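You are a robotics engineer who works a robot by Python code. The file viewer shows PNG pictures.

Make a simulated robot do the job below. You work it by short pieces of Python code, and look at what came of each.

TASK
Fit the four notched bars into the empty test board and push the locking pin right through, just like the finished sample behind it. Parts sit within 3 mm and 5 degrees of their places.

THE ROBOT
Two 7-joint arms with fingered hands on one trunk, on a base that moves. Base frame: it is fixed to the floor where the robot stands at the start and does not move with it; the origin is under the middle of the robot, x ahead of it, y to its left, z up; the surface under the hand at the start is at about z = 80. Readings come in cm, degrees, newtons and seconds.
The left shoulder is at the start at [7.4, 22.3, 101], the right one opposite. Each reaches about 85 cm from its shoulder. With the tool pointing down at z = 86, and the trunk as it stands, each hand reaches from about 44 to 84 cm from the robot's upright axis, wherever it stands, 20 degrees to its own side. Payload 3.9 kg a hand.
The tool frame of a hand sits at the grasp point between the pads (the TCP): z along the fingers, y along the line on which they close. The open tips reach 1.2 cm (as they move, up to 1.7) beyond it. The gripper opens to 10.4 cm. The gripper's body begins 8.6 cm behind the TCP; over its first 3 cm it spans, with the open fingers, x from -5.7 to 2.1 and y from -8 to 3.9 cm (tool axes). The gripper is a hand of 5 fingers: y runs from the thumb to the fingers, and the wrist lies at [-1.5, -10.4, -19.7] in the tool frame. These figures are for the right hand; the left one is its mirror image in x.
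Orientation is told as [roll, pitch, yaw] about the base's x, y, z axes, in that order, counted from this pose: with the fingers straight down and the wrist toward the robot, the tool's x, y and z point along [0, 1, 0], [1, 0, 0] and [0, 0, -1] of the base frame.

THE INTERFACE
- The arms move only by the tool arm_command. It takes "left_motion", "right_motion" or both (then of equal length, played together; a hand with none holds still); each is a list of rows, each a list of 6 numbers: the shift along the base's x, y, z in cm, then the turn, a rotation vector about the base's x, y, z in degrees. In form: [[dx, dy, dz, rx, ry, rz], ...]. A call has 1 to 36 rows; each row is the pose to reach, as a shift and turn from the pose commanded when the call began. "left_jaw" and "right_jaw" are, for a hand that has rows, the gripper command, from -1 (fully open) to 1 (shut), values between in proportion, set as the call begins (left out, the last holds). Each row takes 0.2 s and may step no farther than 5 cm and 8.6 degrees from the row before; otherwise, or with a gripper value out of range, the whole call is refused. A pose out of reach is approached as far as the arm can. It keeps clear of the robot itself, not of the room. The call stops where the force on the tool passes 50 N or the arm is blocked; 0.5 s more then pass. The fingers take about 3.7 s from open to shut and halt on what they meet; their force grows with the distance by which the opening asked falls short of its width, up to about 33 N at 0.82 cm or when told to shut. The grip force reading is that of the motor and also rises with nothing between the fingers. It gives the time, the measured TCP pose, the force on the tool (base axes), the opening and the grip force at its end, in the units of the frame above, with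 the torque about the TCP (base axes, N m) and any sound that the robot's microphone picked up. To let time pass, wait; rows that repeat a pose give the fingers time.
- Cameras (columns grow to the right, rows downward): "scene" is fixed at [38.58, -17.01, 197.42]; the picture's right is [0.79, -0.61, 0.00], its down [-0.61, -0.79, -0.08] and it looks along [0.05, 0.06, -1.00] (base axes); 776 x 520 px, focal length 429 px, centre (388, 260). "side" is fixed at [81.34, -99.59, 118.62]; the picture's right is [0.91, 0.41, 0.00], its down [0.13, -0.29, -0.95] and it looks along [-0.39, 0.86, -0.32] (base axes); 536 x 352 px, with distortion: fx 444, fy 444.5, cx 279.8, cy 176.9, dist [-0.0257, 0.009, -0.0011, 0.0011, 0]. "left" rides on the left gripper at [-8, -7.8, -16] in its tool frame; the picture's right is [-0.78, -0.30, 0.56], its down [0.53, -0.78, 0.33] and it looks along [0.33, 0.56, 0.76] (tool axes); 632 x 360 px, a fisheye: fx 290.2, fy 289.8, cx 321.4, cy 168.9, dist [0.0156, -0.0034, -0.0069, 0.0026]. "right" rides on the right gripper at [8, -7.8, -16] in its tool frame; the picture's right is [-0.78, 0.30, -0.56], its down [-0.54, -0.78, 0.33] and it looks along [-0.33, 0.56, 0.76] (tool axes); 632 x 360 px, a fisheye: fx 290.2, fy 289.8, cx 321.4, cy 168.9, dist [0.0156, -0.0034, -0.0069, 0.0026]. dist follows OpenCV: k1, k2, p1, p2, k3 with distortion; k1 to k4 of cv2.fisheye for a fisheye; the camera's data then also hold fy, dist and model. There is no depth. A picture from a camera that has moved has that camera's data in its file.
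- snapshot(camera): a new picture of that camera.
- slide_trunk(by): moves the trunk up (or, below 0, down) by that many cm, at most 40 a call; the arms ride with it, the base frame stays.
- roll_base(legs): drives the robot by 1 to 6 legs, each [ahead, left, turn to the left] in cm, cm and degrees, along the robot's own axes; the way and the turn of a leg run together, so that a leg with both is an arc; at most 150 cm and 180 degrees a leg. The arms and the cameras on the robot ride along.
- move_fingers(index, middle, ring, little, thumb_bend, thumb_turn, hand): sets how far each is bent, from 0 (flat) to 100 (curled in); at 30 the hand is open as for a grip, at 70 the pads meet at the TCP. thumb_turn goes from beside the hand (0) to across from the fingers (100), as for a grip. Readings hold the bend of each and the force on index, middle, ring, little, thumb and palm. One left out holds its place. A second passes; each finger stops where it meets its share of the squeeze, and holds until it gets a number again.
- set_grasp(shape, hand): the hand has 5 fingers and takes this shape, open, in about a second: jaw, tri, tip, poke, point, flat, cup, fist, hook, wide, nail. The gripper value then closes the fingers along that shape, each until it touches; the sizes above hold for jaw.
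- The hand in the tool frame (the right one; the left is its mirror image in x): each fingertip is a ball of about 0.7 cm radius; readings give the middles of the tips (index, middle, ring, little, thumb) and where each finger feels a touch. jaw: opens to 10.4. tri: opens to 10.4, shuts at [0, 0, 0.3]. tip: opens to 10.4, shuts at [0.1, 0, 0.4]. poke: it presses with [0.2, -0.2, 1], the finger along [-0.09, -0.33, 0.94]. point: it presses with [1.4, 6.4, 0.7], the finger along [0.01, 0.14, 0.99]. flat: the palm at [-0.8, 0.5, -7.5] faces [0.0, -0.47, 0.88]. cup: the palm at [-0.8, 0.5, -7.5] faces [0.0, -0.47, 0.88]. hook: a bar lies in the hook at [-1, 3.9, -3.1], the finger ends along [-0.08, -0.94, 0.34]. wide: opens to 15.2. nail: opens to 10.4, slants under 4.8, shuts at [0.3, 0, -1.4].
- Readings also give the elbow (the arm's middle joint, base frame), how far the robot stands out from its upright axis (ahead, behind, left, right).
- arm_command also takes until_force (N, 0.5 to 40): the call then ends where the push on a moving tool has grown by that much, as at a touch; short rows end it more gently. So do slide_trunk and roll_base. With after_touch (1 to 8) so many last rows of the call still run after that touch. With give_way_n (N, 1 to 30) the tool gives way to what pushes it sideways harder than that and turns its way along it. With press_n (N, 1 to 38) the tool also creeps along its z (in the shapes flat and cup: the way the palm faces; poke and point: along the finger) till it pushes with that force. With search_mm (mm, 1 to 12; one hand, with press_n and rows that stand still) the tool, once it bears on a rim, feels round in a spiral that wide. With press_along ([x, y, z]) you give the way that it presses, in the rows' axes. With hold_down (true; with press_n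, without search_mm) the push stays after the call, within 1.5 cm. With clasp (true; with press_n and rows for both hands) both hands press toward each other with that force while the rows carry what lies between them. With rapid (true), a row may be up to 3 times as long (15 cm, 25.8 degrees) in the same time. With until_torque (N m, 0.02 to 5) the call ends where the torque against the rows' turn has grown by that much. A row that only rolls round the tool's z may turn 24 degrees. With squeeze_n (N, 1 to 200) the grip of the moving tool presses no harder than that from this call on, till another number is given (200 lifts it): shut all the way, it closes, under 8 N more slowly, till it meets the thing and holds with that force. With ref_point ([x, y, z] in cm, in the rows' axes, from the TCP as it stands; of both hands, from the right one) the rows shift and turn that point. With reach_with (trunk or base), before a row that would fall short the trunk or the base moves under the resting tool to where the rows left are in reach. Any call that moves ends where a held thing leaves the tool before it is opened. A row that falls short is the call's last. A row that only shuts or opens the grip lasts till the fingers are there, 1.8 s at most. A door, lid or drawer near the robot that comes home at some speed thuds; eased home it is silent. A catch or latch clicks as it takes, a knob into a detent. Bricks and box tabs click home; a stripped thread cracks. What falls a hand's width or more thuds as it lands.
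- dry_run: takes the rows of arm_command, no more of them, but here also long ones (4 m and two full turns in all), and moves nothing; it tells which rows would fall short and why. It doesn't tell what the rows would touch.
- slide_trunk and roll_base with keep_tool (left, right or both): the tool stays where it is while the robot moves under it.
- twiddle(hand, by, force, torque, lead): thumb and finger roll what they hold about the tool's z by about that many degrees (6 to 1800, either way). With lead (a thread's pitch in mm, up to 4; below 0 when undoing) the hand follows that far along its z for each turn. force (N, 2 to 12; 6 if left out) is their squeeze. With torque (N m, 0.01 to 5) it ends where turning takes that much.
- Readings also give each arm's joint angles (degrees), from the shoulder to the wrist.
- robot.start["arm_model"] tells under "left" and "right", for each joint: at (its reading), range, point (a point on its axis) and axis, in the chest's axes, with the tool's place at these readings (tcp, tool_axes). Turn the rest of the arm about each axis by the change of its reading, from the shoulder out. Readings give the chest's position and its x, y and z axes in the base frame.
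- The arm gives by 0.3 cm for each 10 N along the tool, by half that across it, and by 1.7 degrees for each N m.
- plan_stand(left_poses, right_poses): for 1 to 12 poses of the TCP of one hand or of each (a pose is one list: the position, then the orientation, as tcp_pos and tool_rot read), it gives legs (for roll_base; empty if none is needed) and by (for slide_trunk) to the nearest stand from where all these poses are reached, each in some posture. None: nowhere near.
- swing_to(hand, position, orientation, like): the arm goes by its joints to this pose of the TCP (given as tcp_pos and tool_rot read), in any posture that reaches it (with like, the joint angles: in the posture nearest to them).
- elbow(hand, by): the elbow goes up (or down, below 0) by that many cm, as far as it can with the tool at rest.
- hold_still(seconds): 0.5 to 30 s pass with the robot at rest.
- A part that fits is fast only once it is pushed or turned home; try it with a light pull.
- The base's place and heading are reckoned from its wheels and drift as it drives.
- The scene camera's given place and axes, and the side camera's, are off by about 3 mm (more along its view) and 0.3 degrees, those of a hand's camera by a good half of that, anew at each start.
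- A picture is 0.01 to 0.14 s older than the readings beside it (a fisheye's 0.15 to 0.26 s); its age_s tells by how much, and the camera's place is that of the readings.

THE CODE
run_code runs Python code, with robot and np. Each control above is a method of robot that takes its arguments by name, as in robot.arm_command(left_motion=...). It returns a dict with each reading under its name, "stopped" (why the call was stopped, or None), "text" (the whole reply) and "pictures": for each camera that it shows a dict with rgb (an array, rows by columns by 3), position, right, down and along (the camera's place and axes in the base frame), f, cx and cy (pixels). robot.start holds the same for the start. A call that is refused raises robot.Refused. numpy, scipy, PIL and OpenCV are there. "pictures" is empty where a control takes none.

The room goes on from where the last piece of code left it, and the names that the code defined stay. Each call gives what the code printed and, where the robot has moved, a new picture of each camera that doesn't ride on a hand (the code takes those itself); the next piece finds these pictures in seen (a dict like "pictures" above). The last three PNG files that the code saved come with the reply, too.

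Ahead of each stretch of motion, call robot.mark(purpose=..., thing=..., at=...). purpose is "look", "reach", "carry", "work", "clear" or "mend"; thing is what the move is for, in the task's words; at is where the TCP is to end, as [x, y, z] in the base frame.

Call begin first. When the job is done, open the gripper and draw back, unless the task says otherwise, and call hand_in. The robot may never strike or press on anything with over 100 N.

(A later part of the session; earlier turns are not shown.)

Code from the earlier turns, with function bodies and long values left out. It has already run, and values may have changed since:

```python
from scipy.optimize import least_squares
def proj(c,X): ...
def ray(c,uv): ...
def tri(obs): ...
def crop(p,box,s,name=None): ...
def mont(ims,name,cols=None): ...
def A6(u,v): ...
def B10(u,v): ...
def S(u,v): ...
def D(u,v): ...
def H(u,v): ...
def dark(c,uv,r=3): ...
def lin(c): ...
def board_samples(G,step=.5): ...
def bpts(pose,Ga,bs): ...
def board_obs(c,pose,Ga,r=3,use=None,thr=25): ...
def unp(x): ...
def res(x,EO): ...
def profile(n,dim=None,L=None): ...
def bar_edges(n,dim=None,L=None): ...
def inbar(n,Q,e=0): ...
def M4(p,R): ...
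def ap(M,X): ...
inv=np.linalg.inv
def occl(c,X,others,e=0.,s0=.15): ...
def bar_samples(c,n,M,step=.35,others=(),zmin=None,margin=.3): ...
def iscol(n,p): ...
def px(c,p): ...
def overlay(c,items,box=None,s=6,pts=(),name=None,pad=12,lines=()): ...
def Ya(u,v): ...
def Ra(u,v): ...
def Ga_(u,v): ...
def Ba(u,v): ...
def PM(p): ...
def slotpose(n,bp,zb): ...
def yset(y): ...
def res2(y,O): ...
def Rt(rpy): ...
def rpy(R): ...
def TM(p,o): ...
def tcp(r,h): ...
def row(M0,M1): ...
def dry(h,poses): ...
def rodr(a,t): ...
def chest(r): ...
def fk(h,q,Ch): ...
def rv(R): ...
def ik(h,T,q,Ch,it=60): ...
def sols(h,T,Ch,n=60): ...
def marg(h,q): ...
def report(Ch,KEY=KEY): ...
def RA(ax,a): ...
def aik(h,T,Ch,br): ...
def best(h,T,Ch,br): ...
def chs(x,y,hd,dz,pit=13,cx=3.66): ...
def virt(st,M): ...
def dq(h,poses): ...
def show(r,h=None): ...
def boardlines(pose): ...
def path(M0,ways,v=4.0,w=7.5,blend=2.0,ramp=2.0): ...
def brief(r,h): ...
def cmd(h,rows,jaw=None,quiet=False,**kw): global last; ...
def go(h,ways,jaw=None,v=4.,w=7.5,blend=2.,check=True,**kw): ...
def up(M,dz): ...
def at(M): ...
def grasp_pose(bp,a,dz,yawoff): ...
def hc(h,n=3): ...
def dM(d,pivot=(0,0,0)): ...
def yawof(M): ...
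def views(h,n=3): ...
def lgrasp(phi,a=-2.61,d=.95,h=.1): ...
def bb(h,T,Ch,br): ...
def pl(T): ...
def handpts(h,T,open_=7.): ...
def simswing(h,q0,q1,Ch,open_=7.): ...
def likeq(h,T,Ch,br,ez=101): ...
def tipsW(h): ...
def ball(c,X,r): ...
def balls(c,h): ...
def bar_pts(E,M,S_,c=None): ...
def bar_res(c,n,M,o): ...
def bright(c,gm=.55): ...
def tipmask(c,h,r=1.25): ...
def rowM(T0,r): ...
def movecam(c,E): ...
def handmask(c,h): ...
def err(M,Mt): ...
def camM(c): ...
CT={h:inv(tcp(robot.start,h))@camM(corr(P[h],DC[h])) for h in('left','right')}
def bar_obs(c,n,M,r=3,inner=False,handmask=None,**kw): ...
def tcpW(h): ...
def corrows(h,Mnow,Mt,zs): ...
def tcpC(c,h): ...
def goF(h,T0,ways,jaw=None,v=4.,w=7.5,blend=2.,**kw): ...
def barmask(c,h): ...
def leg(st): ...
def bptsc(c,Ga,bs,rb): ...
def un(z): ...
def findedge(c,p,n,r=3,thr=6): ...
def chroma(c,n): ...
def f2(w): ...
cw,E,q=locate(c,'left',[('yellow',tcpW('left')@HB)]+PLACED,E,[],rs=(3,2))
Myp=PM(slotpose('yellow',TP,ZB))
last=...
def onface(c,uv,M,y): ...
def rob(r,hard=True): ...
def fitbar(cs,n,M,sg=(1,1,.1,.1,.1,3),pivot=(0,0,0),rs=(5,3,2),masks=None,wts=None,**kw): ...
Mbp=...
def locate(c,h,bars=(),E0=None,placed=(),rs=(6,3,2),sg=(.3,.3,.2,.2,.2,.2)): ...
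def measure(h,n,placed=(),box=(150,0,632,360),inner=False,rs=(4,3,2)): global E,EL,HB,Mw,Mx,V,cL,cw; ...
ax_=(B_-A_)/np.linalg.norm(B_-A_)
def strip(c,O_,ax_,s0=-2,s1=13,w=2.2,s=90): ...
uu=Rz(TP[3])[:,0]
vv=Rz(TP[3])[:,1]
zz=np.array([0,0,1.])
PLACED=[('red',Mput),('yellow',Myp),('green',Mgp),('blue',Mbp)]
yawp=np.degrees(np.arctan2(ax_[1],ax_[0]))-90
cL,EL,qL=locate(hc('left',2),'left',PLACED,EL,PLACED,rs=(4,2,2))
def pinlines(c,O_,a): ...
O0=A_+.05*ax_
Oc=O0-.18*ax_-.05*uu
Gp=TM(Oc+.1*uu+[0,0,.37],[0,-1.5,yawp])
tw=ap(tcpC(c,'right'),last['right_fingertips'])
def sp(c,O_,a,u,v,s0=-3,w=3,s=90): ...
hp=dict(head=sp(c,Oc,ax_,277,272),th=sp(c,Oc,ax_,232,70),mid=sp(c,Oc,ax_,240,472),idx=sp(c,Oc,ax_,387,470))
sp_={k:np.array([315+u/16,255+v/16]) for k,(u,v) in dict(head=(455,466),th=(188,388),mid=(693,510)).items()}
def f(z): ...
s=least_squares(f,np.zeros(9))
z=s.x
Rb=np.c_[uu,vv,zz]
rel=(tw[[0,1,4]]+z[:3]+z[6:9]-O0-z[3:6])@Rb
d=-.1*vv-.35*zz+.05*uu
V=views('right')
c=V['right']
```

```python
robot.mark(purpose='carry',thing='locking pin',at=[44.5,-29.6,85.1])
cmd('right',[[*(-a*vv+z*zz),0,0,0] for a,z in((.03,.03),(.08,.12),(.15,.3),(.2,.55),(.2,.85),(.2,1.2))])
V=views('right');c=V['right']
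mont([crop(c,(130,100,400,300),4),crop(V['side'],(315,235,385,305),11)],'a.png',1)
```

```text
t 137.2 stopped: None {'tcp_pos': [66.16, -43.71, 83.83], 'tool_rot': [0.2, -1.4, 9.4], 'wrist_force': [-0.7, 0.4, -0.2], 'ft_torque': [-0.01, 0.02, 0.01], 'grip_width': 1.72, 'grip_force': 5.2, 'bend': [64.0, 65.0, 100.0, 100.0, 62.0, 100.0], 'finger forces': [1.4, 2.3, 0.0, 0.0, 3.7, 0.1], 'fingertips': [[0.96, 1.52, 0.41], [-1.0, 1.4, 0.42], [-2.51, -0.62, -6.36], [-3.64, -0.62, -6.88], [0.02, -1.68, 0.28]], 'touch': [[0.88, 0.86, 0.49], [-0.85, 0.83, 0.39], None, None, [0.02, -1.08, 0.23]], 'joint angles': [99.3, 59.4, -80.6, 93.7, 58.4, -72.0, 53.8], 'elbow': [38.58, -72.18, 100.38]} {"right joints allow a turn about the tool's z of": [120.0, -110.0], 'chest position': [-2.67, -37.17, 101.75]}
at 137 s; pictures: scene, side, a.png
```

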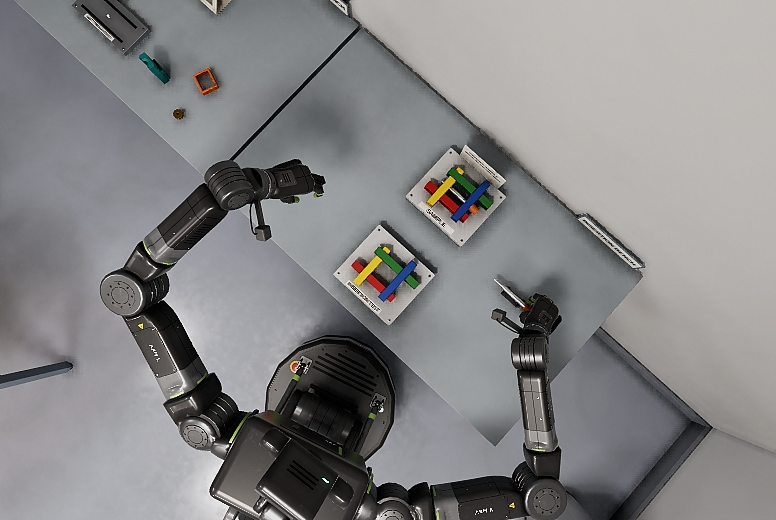

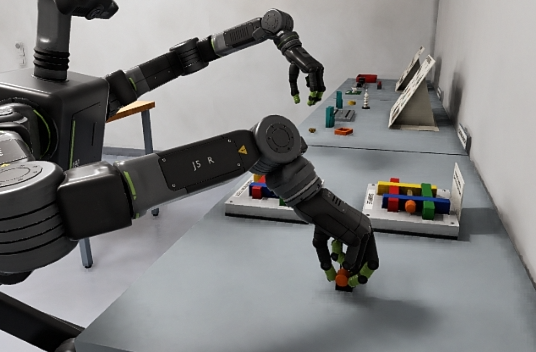

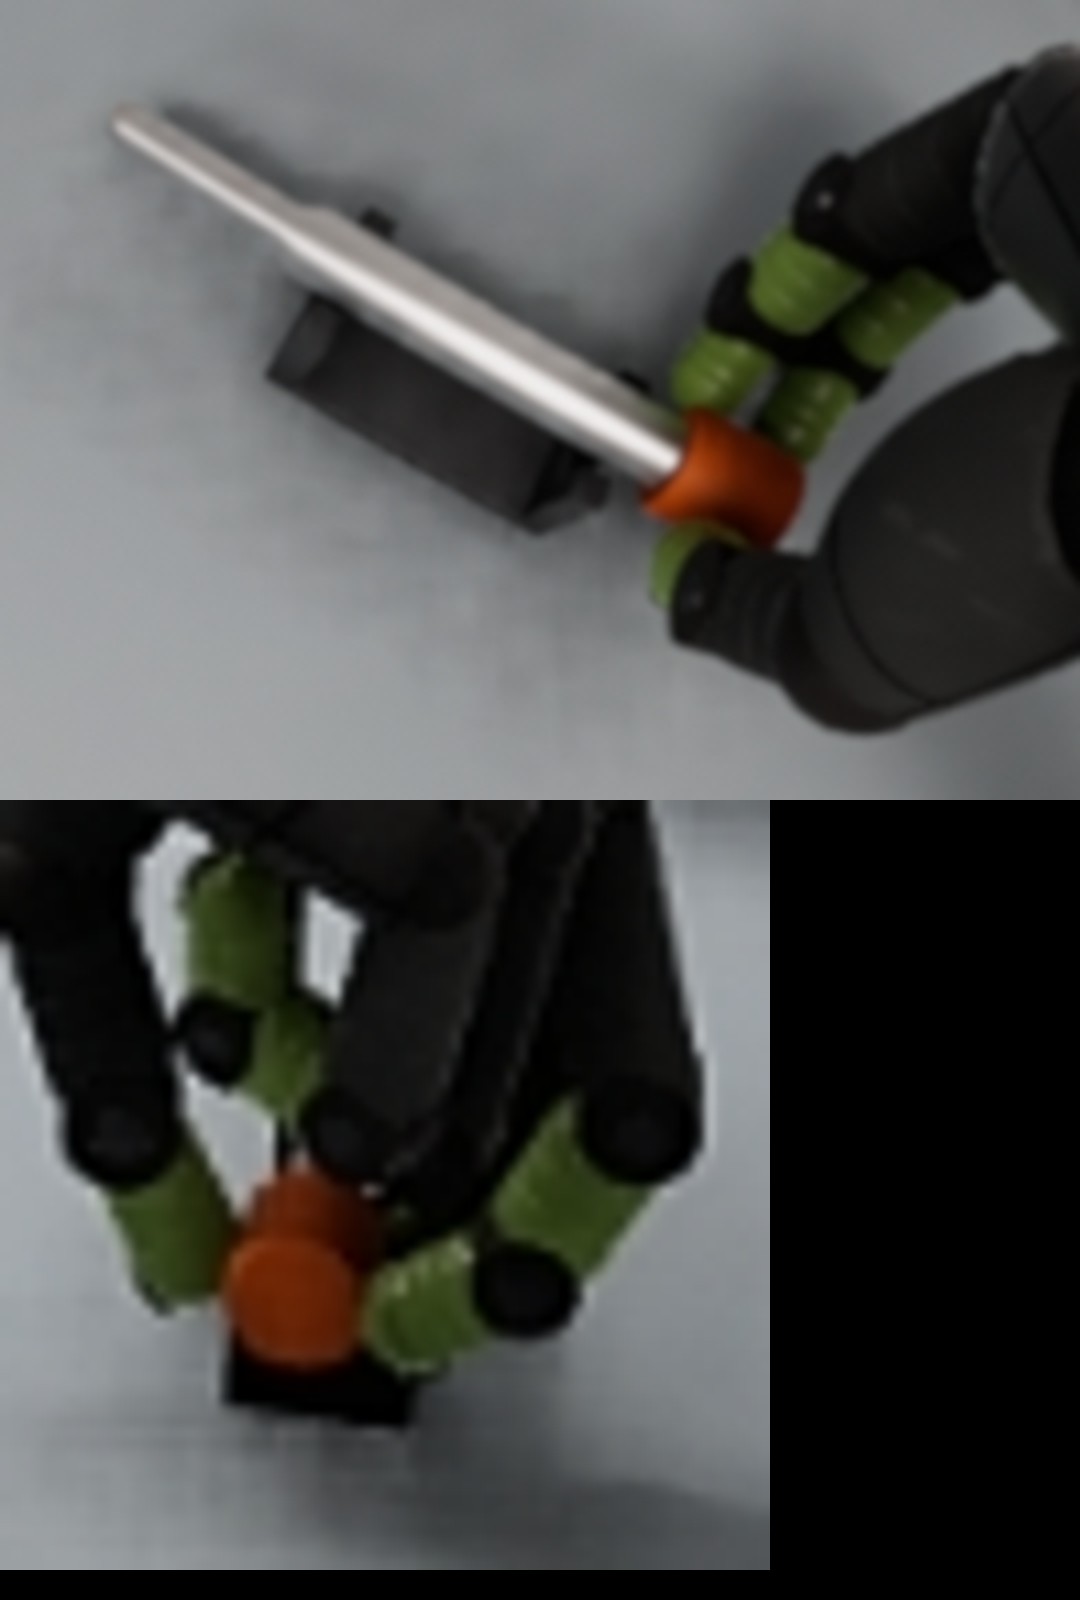

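```python
HOLE=ap(Mbp,[-.99,-.965+.03,3.51]);HOLE2=HOLE+7.55*vv;print(HOLE,HOLE2)
Tc=tcpC(c,'right');hd=np.array([0,-.1,.38])
d=Tc[:3,:3].T@ray(c,(130+112/4,100+110/4));o=CT['right'][:3,3]
from scipy.optimize import brentq
print([ (np.round(o+t*d,2),round(np.linalg.norm(o+t*d-hd),2)) for t in(18,18.5,19,19.5)])
tipT=o+d*(.55-o[2])/d[2];aT=(tipT-hd)/np.linalg.norm(tipT-hd);print(tipT,aT)
def pinframe(O_,a,upv):
    y_=np.cross(upv,a);y_/=np.linalg.norm(y_);return M4(O_,np.c_[a,y_,np.cross(a,y_)])
HP=pinframe(hd,aT,np.array([0,.026,-1.]))
def pinT(ins,dz=0): return pinframe(HOLE+(ins-11.6)*vv+dz*zz,vv,zz)
E=M4([0,.2,.15],np.eye(3));T0=E@Tc;Tg=pinT(-1.5,.25)@inv(HP);print(pl(Tg))
robot.mark(purpose='carry',thing='locking pin',at=at(Tg))
goF('right',T0,[up(T0,1.8),pinT(-8,1.0)@inv(HP),Tg],v=2.5,blend=1.5)
def pmeasure(strips=True):
    global V,E,cw,cL,EL,Mp
    V=views('right');c=V['right']
    cw,E,q=locate(c,'right',PLACED,E,PLACED)
    cL,EL,qL=locate(hc('left',3),'left',PLACED,EL,PLACED,rs=(4,2,2))
    Mp=tcpW('right')@HP;O_,a=Mp[:3,3],Mp[:3,0]
    print('predicted head',(O_-HOLE)@Rb,'tip',(O_+11.6*a-HOLE)@Rb)
    overlay(cw,PLACED,box=(0,0,420,330),s=3,pts=q,lines=pinlines(cw,O_,a),name='a.png')
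    mont([strip(k,O_,a,-2,14,1.7) for k in(cw,V['scene'],cL,V['side'])],'b.png',1)
pmeasure()
```

```text
[ 42.41 -17.62  84.71] [ 41.13 -10.18  84.71]
[(array([11.37, -0.46, -0.1 ]), np.float64(11.38)), (array([11.47, -0.25,  0.34]), np.float64(11.47)), (array([11.57, -0.04,  0.79]), np.float64(11.58)), (array([11.67,  0.16,  1.23]), np.float64(11.7))]
[11.52 -0.15  0.55] [ 1.   -0.    0.01]
[44.70238056384821, -30.527490776231293, 85.33996945872454, 0.8527720295386055, -1.4855151896904797, 9.430697024957457]
t 141.0 stopped: None {'tcp_pos': [44.77, -30.94, 85.07], 'tool_rot': [0.4, -1.7, 9.5], 'wrist_force': [0.1, 0.1, -0.4], 'ft_torque': [0.0, -0.01, 0.03], 'grip_width': 1.72, 'grip_force': 5.0, 'bend': [64.0, 65.0, 100.0, 100.0, 62.0, 100.0], 'finger forces': [1.4, 2.4, 0.0, 0.0, 3.8, 0.0], 'fingertips': [[0.96, 1.52, 0.41], [-1.0, 1.4, 0.42], [-2.51, -0.62, -6.36], [-3.64, -0.62, -6.88], [0.02, -1.68, 0.28]], 'touch': [[0.9, 0.93, 0.43], [-0.93, 0.85, 0.41], None, None, [-0.02, -1.01, 0.21]], 'joint angles': [102.1, 43.1, -81.4, 126.7, 55.3, -101.2, 94.0], 'elbow': [41.96, -63.43, 101.01]} {"right joints allow a turn about the tool's z of": [110.0, -250.0], 'chest position': [-2.76, -37.21, 101.76]}
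locate right shift [-0.07  0.13 -0.09] rot [-0.06  0.01  0.19] n 37 [36, 22, 35, 49] screws [[-0.4, 0.4], [-0.2, 0.2]] sd [0.02 0.02 0.04]
locate left shift [-0.15  0.07  0.14] rot [-0.11  0.06  0.11] n 58 [56, 42, 59, 56] screws [[0.1, 0.0], [-0.1, 0.2], [-0.2, 0.1]] sd [0.07 0.05 0.09]
predicted head [ -0.08 -13.2    0.06] tip [-0.15 -1.61 -0.02]
at 141 s; pictures: scene, side, a.png, b.png
```

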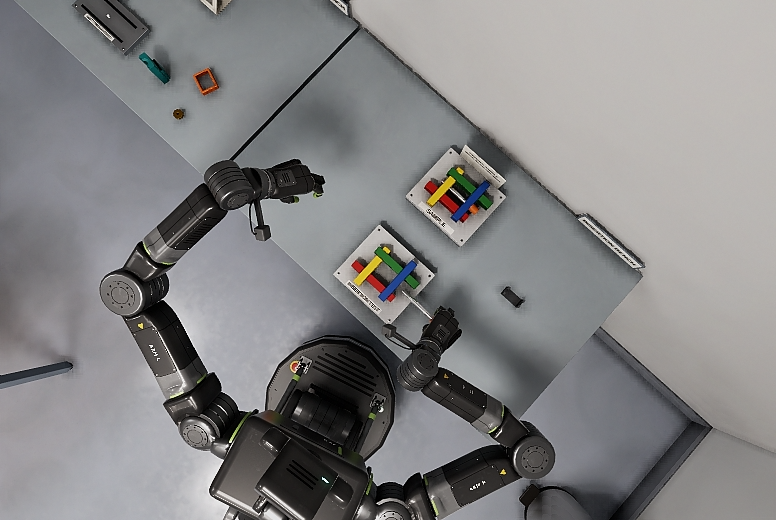

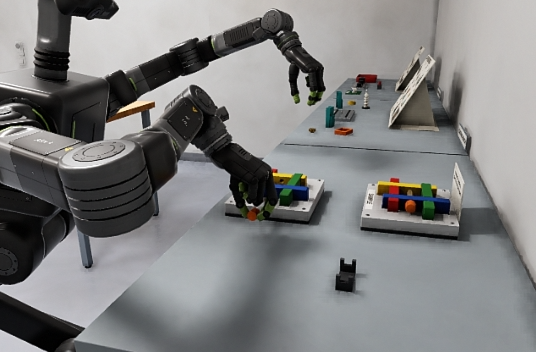

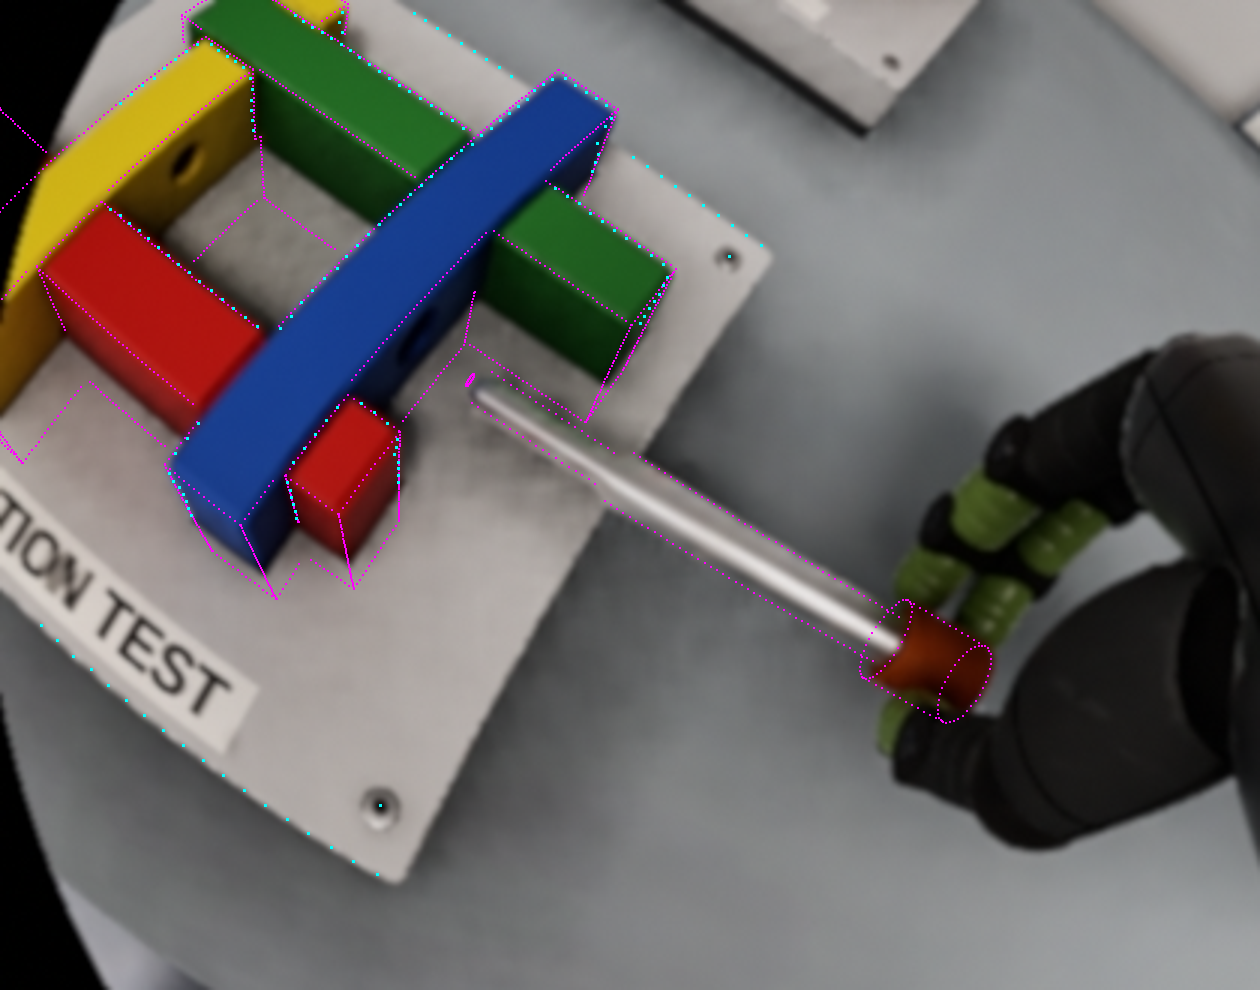

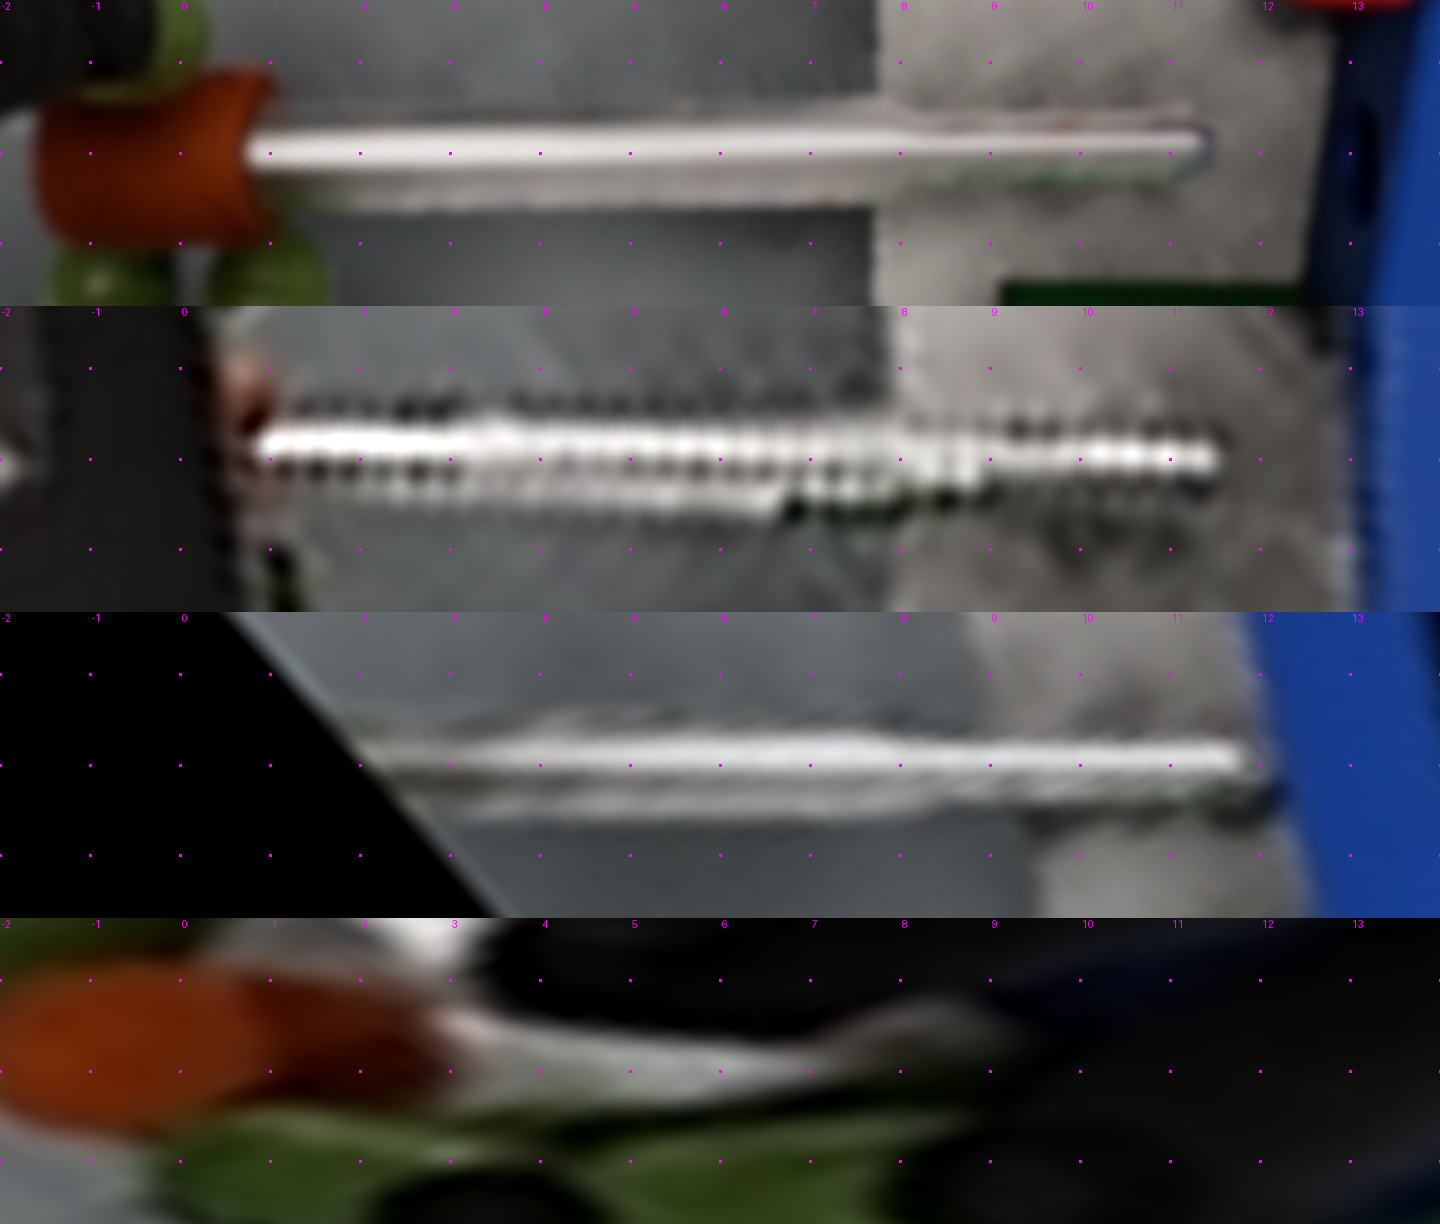

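```python
O_,a=Mp[:3,3],Mp[:3,0]
def SP_(k,u,v): return (k,sp(k,O_,a,u,v,-2,1.7))
Xt,r1=tri([SP_(cw,1213,146),SP_(V['scene'],1215,165),SP_(cL,1243,156)]);print((Xt-HOLE)@Rb,r1)
def blob(c,X,chv,rad=1.9):
    p=proj(c,X);rr=rad*c['f']/np.linalg.norm(X-c['position']);ch=lin(c)@np.array(chv);Y,X_=np.mgrid[:ch.shape[0],:ch.shape[1]]+.5
    rgb=lin(c)+8;w=np.clip(((rgb[...,0]-rgb[...,1])/rgb[...,0]-.2)/.2,0,1)*(np.hypot(X_-p[0],Y-p[1])<rr);return np.array([(w*X_).sum(),(w*Y).sum()])/w.sum()
Xh,r2=tri([SP_(cw,167,161),(V['side'],blob(V['side'],O_,[1,-1,0]))]);print((Xh-HOLE)@Rb,r2)
print('blue hole',(ap(Mbp,onface(cw,SP_(cw,1365,165)[1],Mbp,-.935))-HOLE)@Rb,'yellow hole',(ap(Myp,onface(cw,(188/3,164/3),Myp,-.9))-HOLE)@Rb)
def circ(X,r): t=np.linspace(0,2*np.pi,24)[:,None];return X+r*(np.cos(t)*uu+np.sin(t)*zz)
mont([overlay(bright(cw),[],box=(40,35,180,150),s=8,lines=[circ(HOLE,.675),circ(HOLE2,.475)]),overlay(bright(V['side'],.7),[],box=(230,180,290,230),s=12,lines=pinlines(V['side'],Xh,(Xt-Xh)/np.linalg.norm(Xt-Xh)))],'a.png',1)
```

```text
[-0.02 -1.69 -0.35] [array([ 0.7, -0.2]), array([-0.1, -0. ]), array([0.1, 0.1])]
[ -0.21 -13.28   0.31] [array([-0.1,  1.4]), array([ 0.5, -0.2])]
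blue hole [ 0.02  0.   -0.08] yellow hole [ 0.15  7.58 -0.2 ]
at 141 s; pictures: a.png
```

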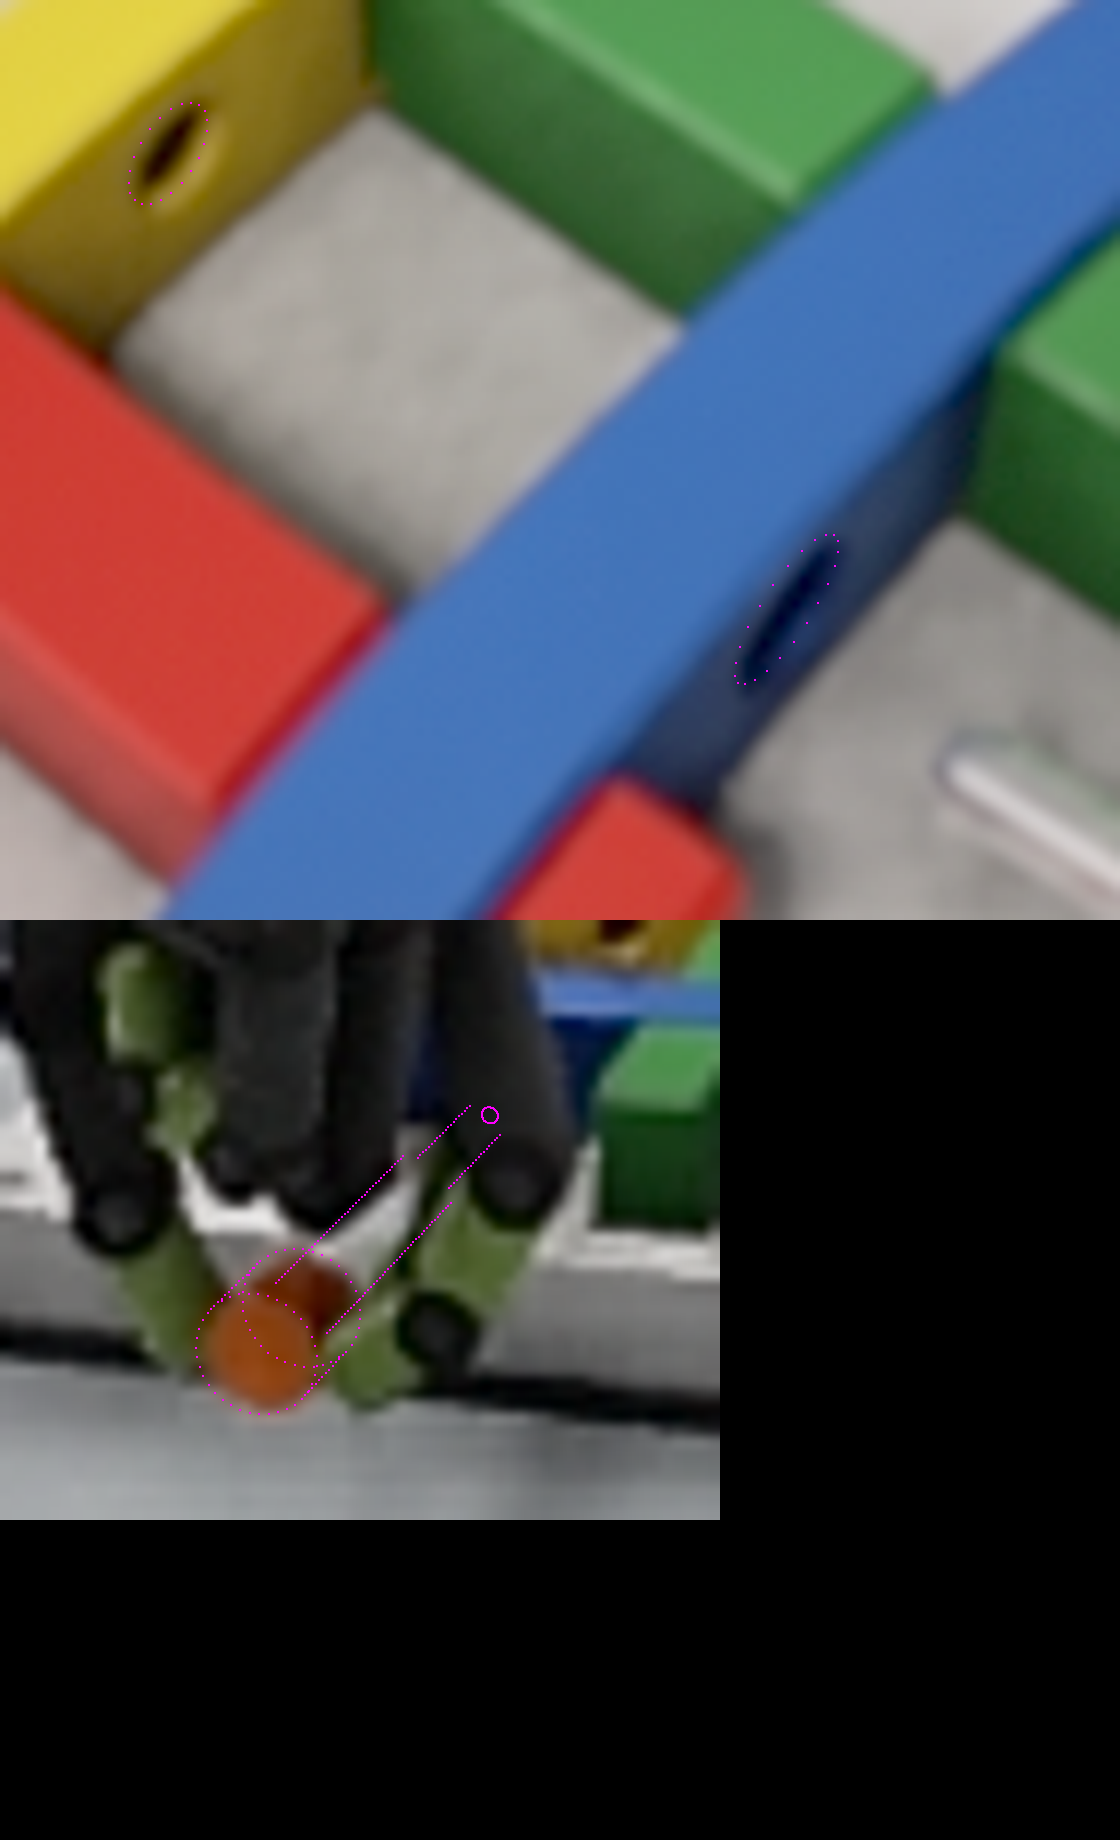

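```python
HP0=HP.copy()
a_=(Xt-Xh)/np.linalg.norm(Xt-Xh)
HP=inv(tcpW('right'))@pinframe(Xt-11.6*a_,a_,zz)
print(HP)
pmeasure()
mont([crop(V['side'],(0,0,536,352),1.8),crop(V['scene'],(200,120,560,400),2.5)],'c.png',2)
```

```text
[[ 1.    0.02  0.07 -0.06]
 [ 0.01 -1.    0.03 -0.22]
 [ 0.07 -0.03 -1.    0.13]
 [ 0.    0.    0.    1.  ]]
locate right shift [-0.07  0.13 -0.1 ] rot [-0.02 -0.01  0.19] n 37 [36, 21, 34, 49] screws [[-0.4, 0.4], [-0.2, 0.2]] sd [0.02 0.02 0.04]
locate left shift [-0.15  0.06  0.14] rot [-0.11  0.06  0.12] n 59 [56, 42, 59, 56] screws [[0.1, 0.0], [-0.1, 0.2], [-0.2, 0.1]] sd [0.07 0.05 0.09]
predicted head [ -0.21 -13.26   0.29] tip [-0.02 -1.68 -0.36]
at 141 s; pictures: a.png, b.png, c.png
```

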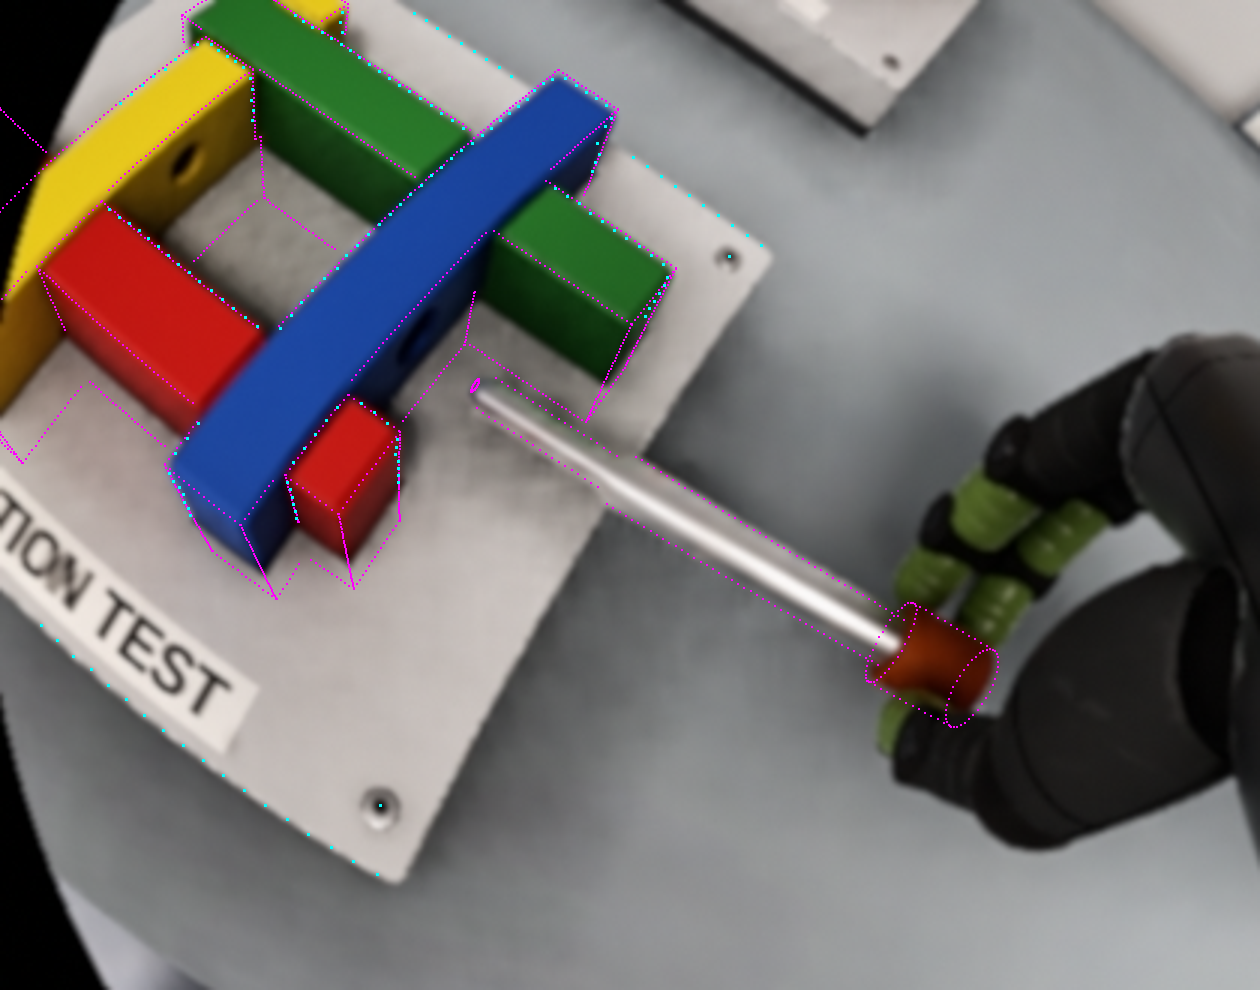

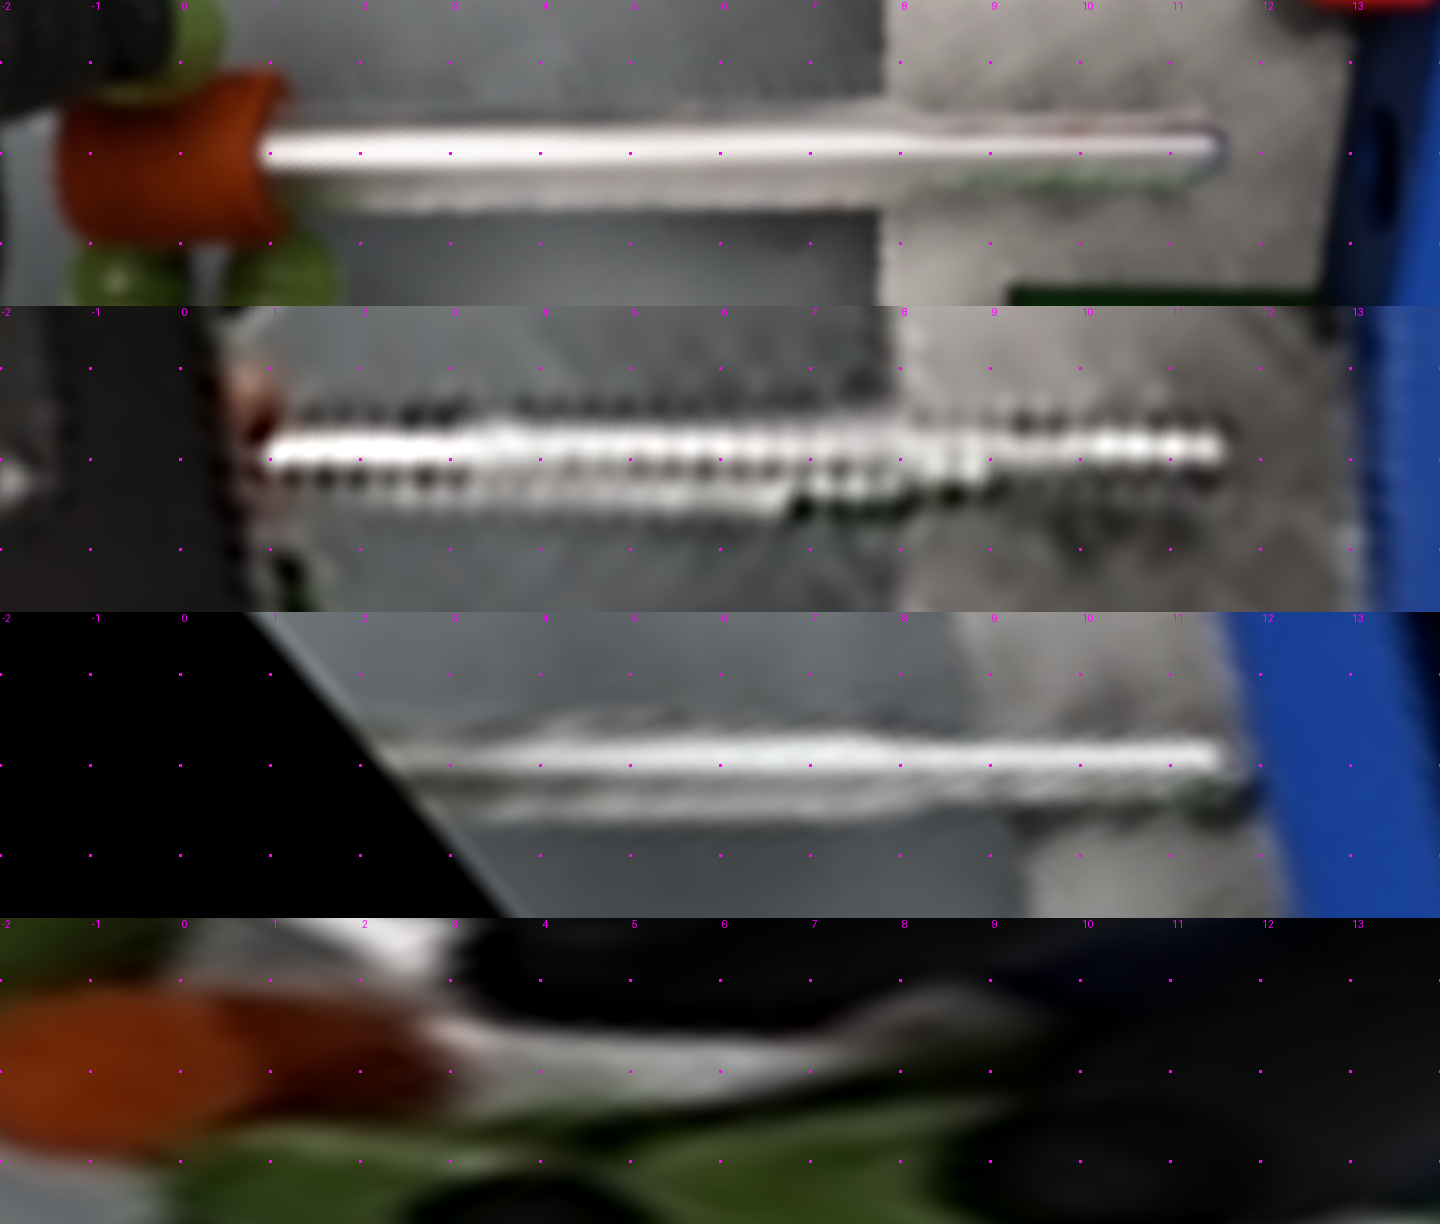

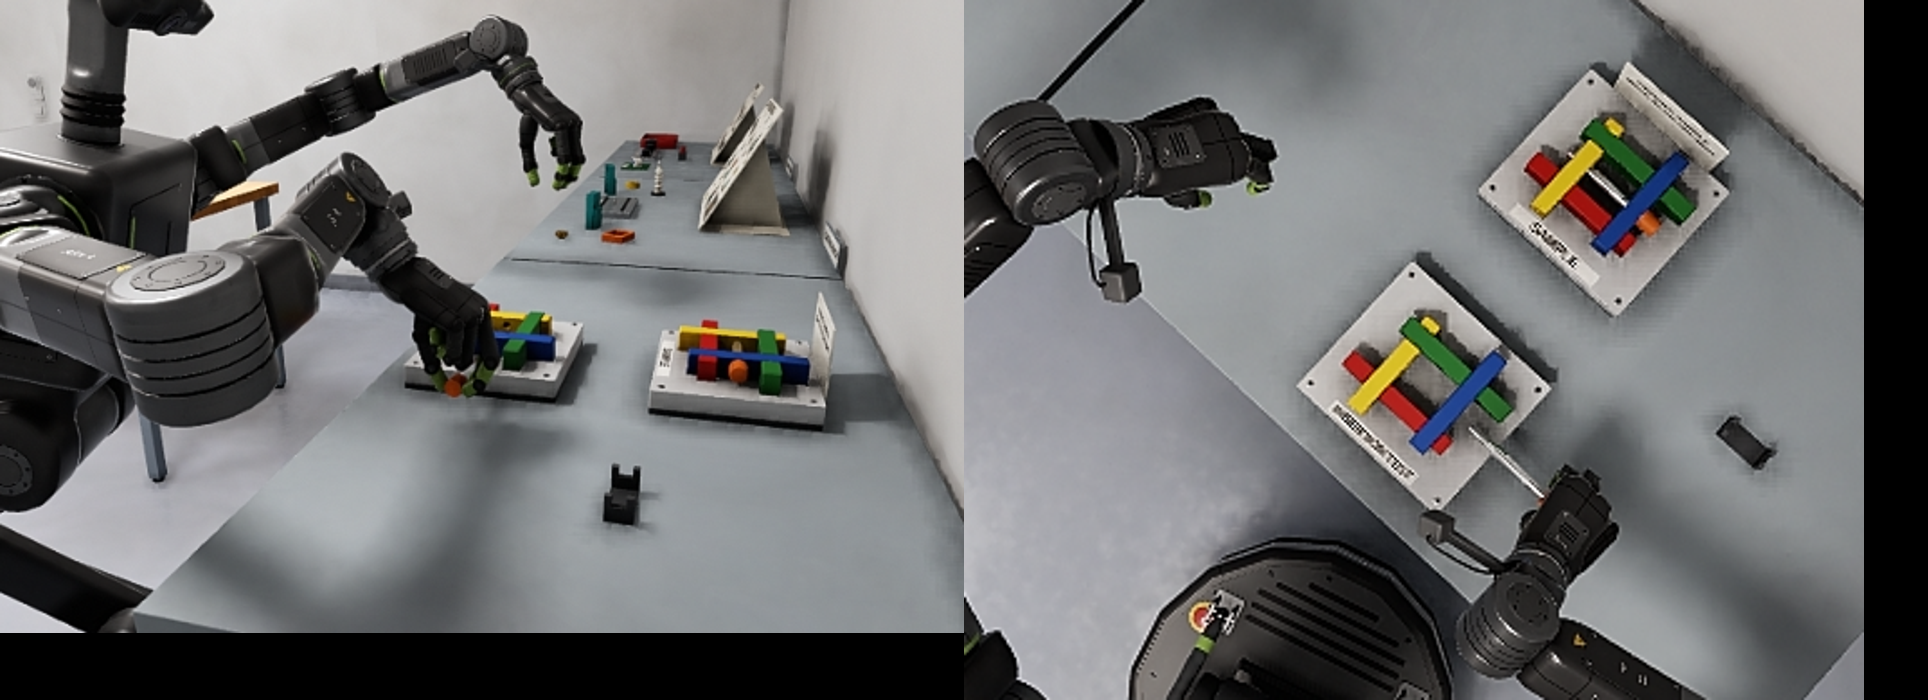

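```python
Xh2=HOLE+Rb@np.array([-.17,-13.26,.21])
a_=(Xt-Xh2)/np.linalg.norm(Xt-Xh2)
HP=inv(tcpW('right'))@pinframe(Xt-11.6*a_,a_,zz)
T0=tcpW('right')
r1=np.array(row(T0,pinT(-.7,-.05)@inv(HP)))
rows=[list(r1*.5),list(r1)]+[row(T0,pinT(i,-.05)@inv(HP)) for i in np.arange(-.2,2.81,.5)]
print(np.round(rows,2))
print(robot.dry_run(right_motion=[[float(v) for v in r] for r in rows])['text'])
robot.mark(purpose='work',thing='locking pin',at=at(pinT(5.8,-.05)@inv(HP)))
cmd('right',rows,until_force=2.5)
pmeasure()
```

```text
[[ 0.    0.49 -0.13  1.37  0.22  0.36]
 [ 0.    0.98 -0.26  2.73  0.45  0.72]
 [-0.08  1.47 -0.26  2.73  0.45  0.72]
 [-0.16  1.96 -0.26  2.73  0.45  0.72]
 [-0.25  2.46 -0.26  2.73  0.45  0.72]
 [-0.33  2.95 -0.26  2.73  0.45  0.72]
 [-0.42  3.44 -0.26  2.73  0.45  0.72]
 [-0.5   3.94 -0.26  2.73  0.45  0.72]
 [-0.59  4.43 -0.26  2.73  0.45  0.72]]
every row is in reach
right fingertips at the last pose, as now bent (base frame): [[45.5, -25.3, 84.5], [45.7, -27.1, 84.4], [43.9, -29.5, 91.1], [44.1, -30.7, 91.5], [42.5, -26.8, 84.5]]
t 143.3 stopped: None {'tcp_pos': [44.15, -26.55, 84.93], 'tool_rot': [3.3, -1.7, 10.4], 'wrist_force': [-0.5, -0.1, -0.2], 'ft_torque': [0.02, -0.01, 0.01], 'grip_width': 1.72, 'grip_force': 4.7, 'bend': [64.0, 65.0, 100.0, 100.0, 62.0, 100.0], 'finger forces': [1.4, 2.2, 0.0, 0.0, 3.8, 0.0], 'fingertips': [[0.96, 1.52, 0.41], [-1.0, 1.4, 0.42], [-2.51, -0.62, -6.36], [-3.64, -0.62, -6.88], [0.02, -1.68, 0.28]], 'touch': [[0.89, 0.92, 0.41], [-0.95, 0.9, 0.41], None, None, [0.01, -1.02, 0.18]], 'joint angles': [100.9, 36.5, -81.0, 122.2, 53.5, -100.0, 95.9], 'elbow': [42.79, -59.74, 100.4]} {"right joints allow a turn about the tool's z of": [110.0, -250.0], 'chest position': [-2.76, -37.18, 101.76]}
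locate right shift [-0.03  0.04 -0.04] rot [0.16 0.13 0.3 ] n 114 [46, 49, 51, 41] screws [[-0.3, 0.4], [-0.5, 0.1]] sd [0.01 0.01 0.03]
locate left shift [-0.17  0.09  0.15] rot [-0.12  0.05  0.12] n 60 [56, 43, 59, 56] screws [[0.1, 0.1], [-0.2, 0.4], [-0.3, 0.1]] sd [0.07 0.05 0.09]
predicted head [ 0.2  -8.85 -0.03] tip [0.13 2.75 0.  ]
at 143 s; pictures: scene, side, a.png, b.png
```

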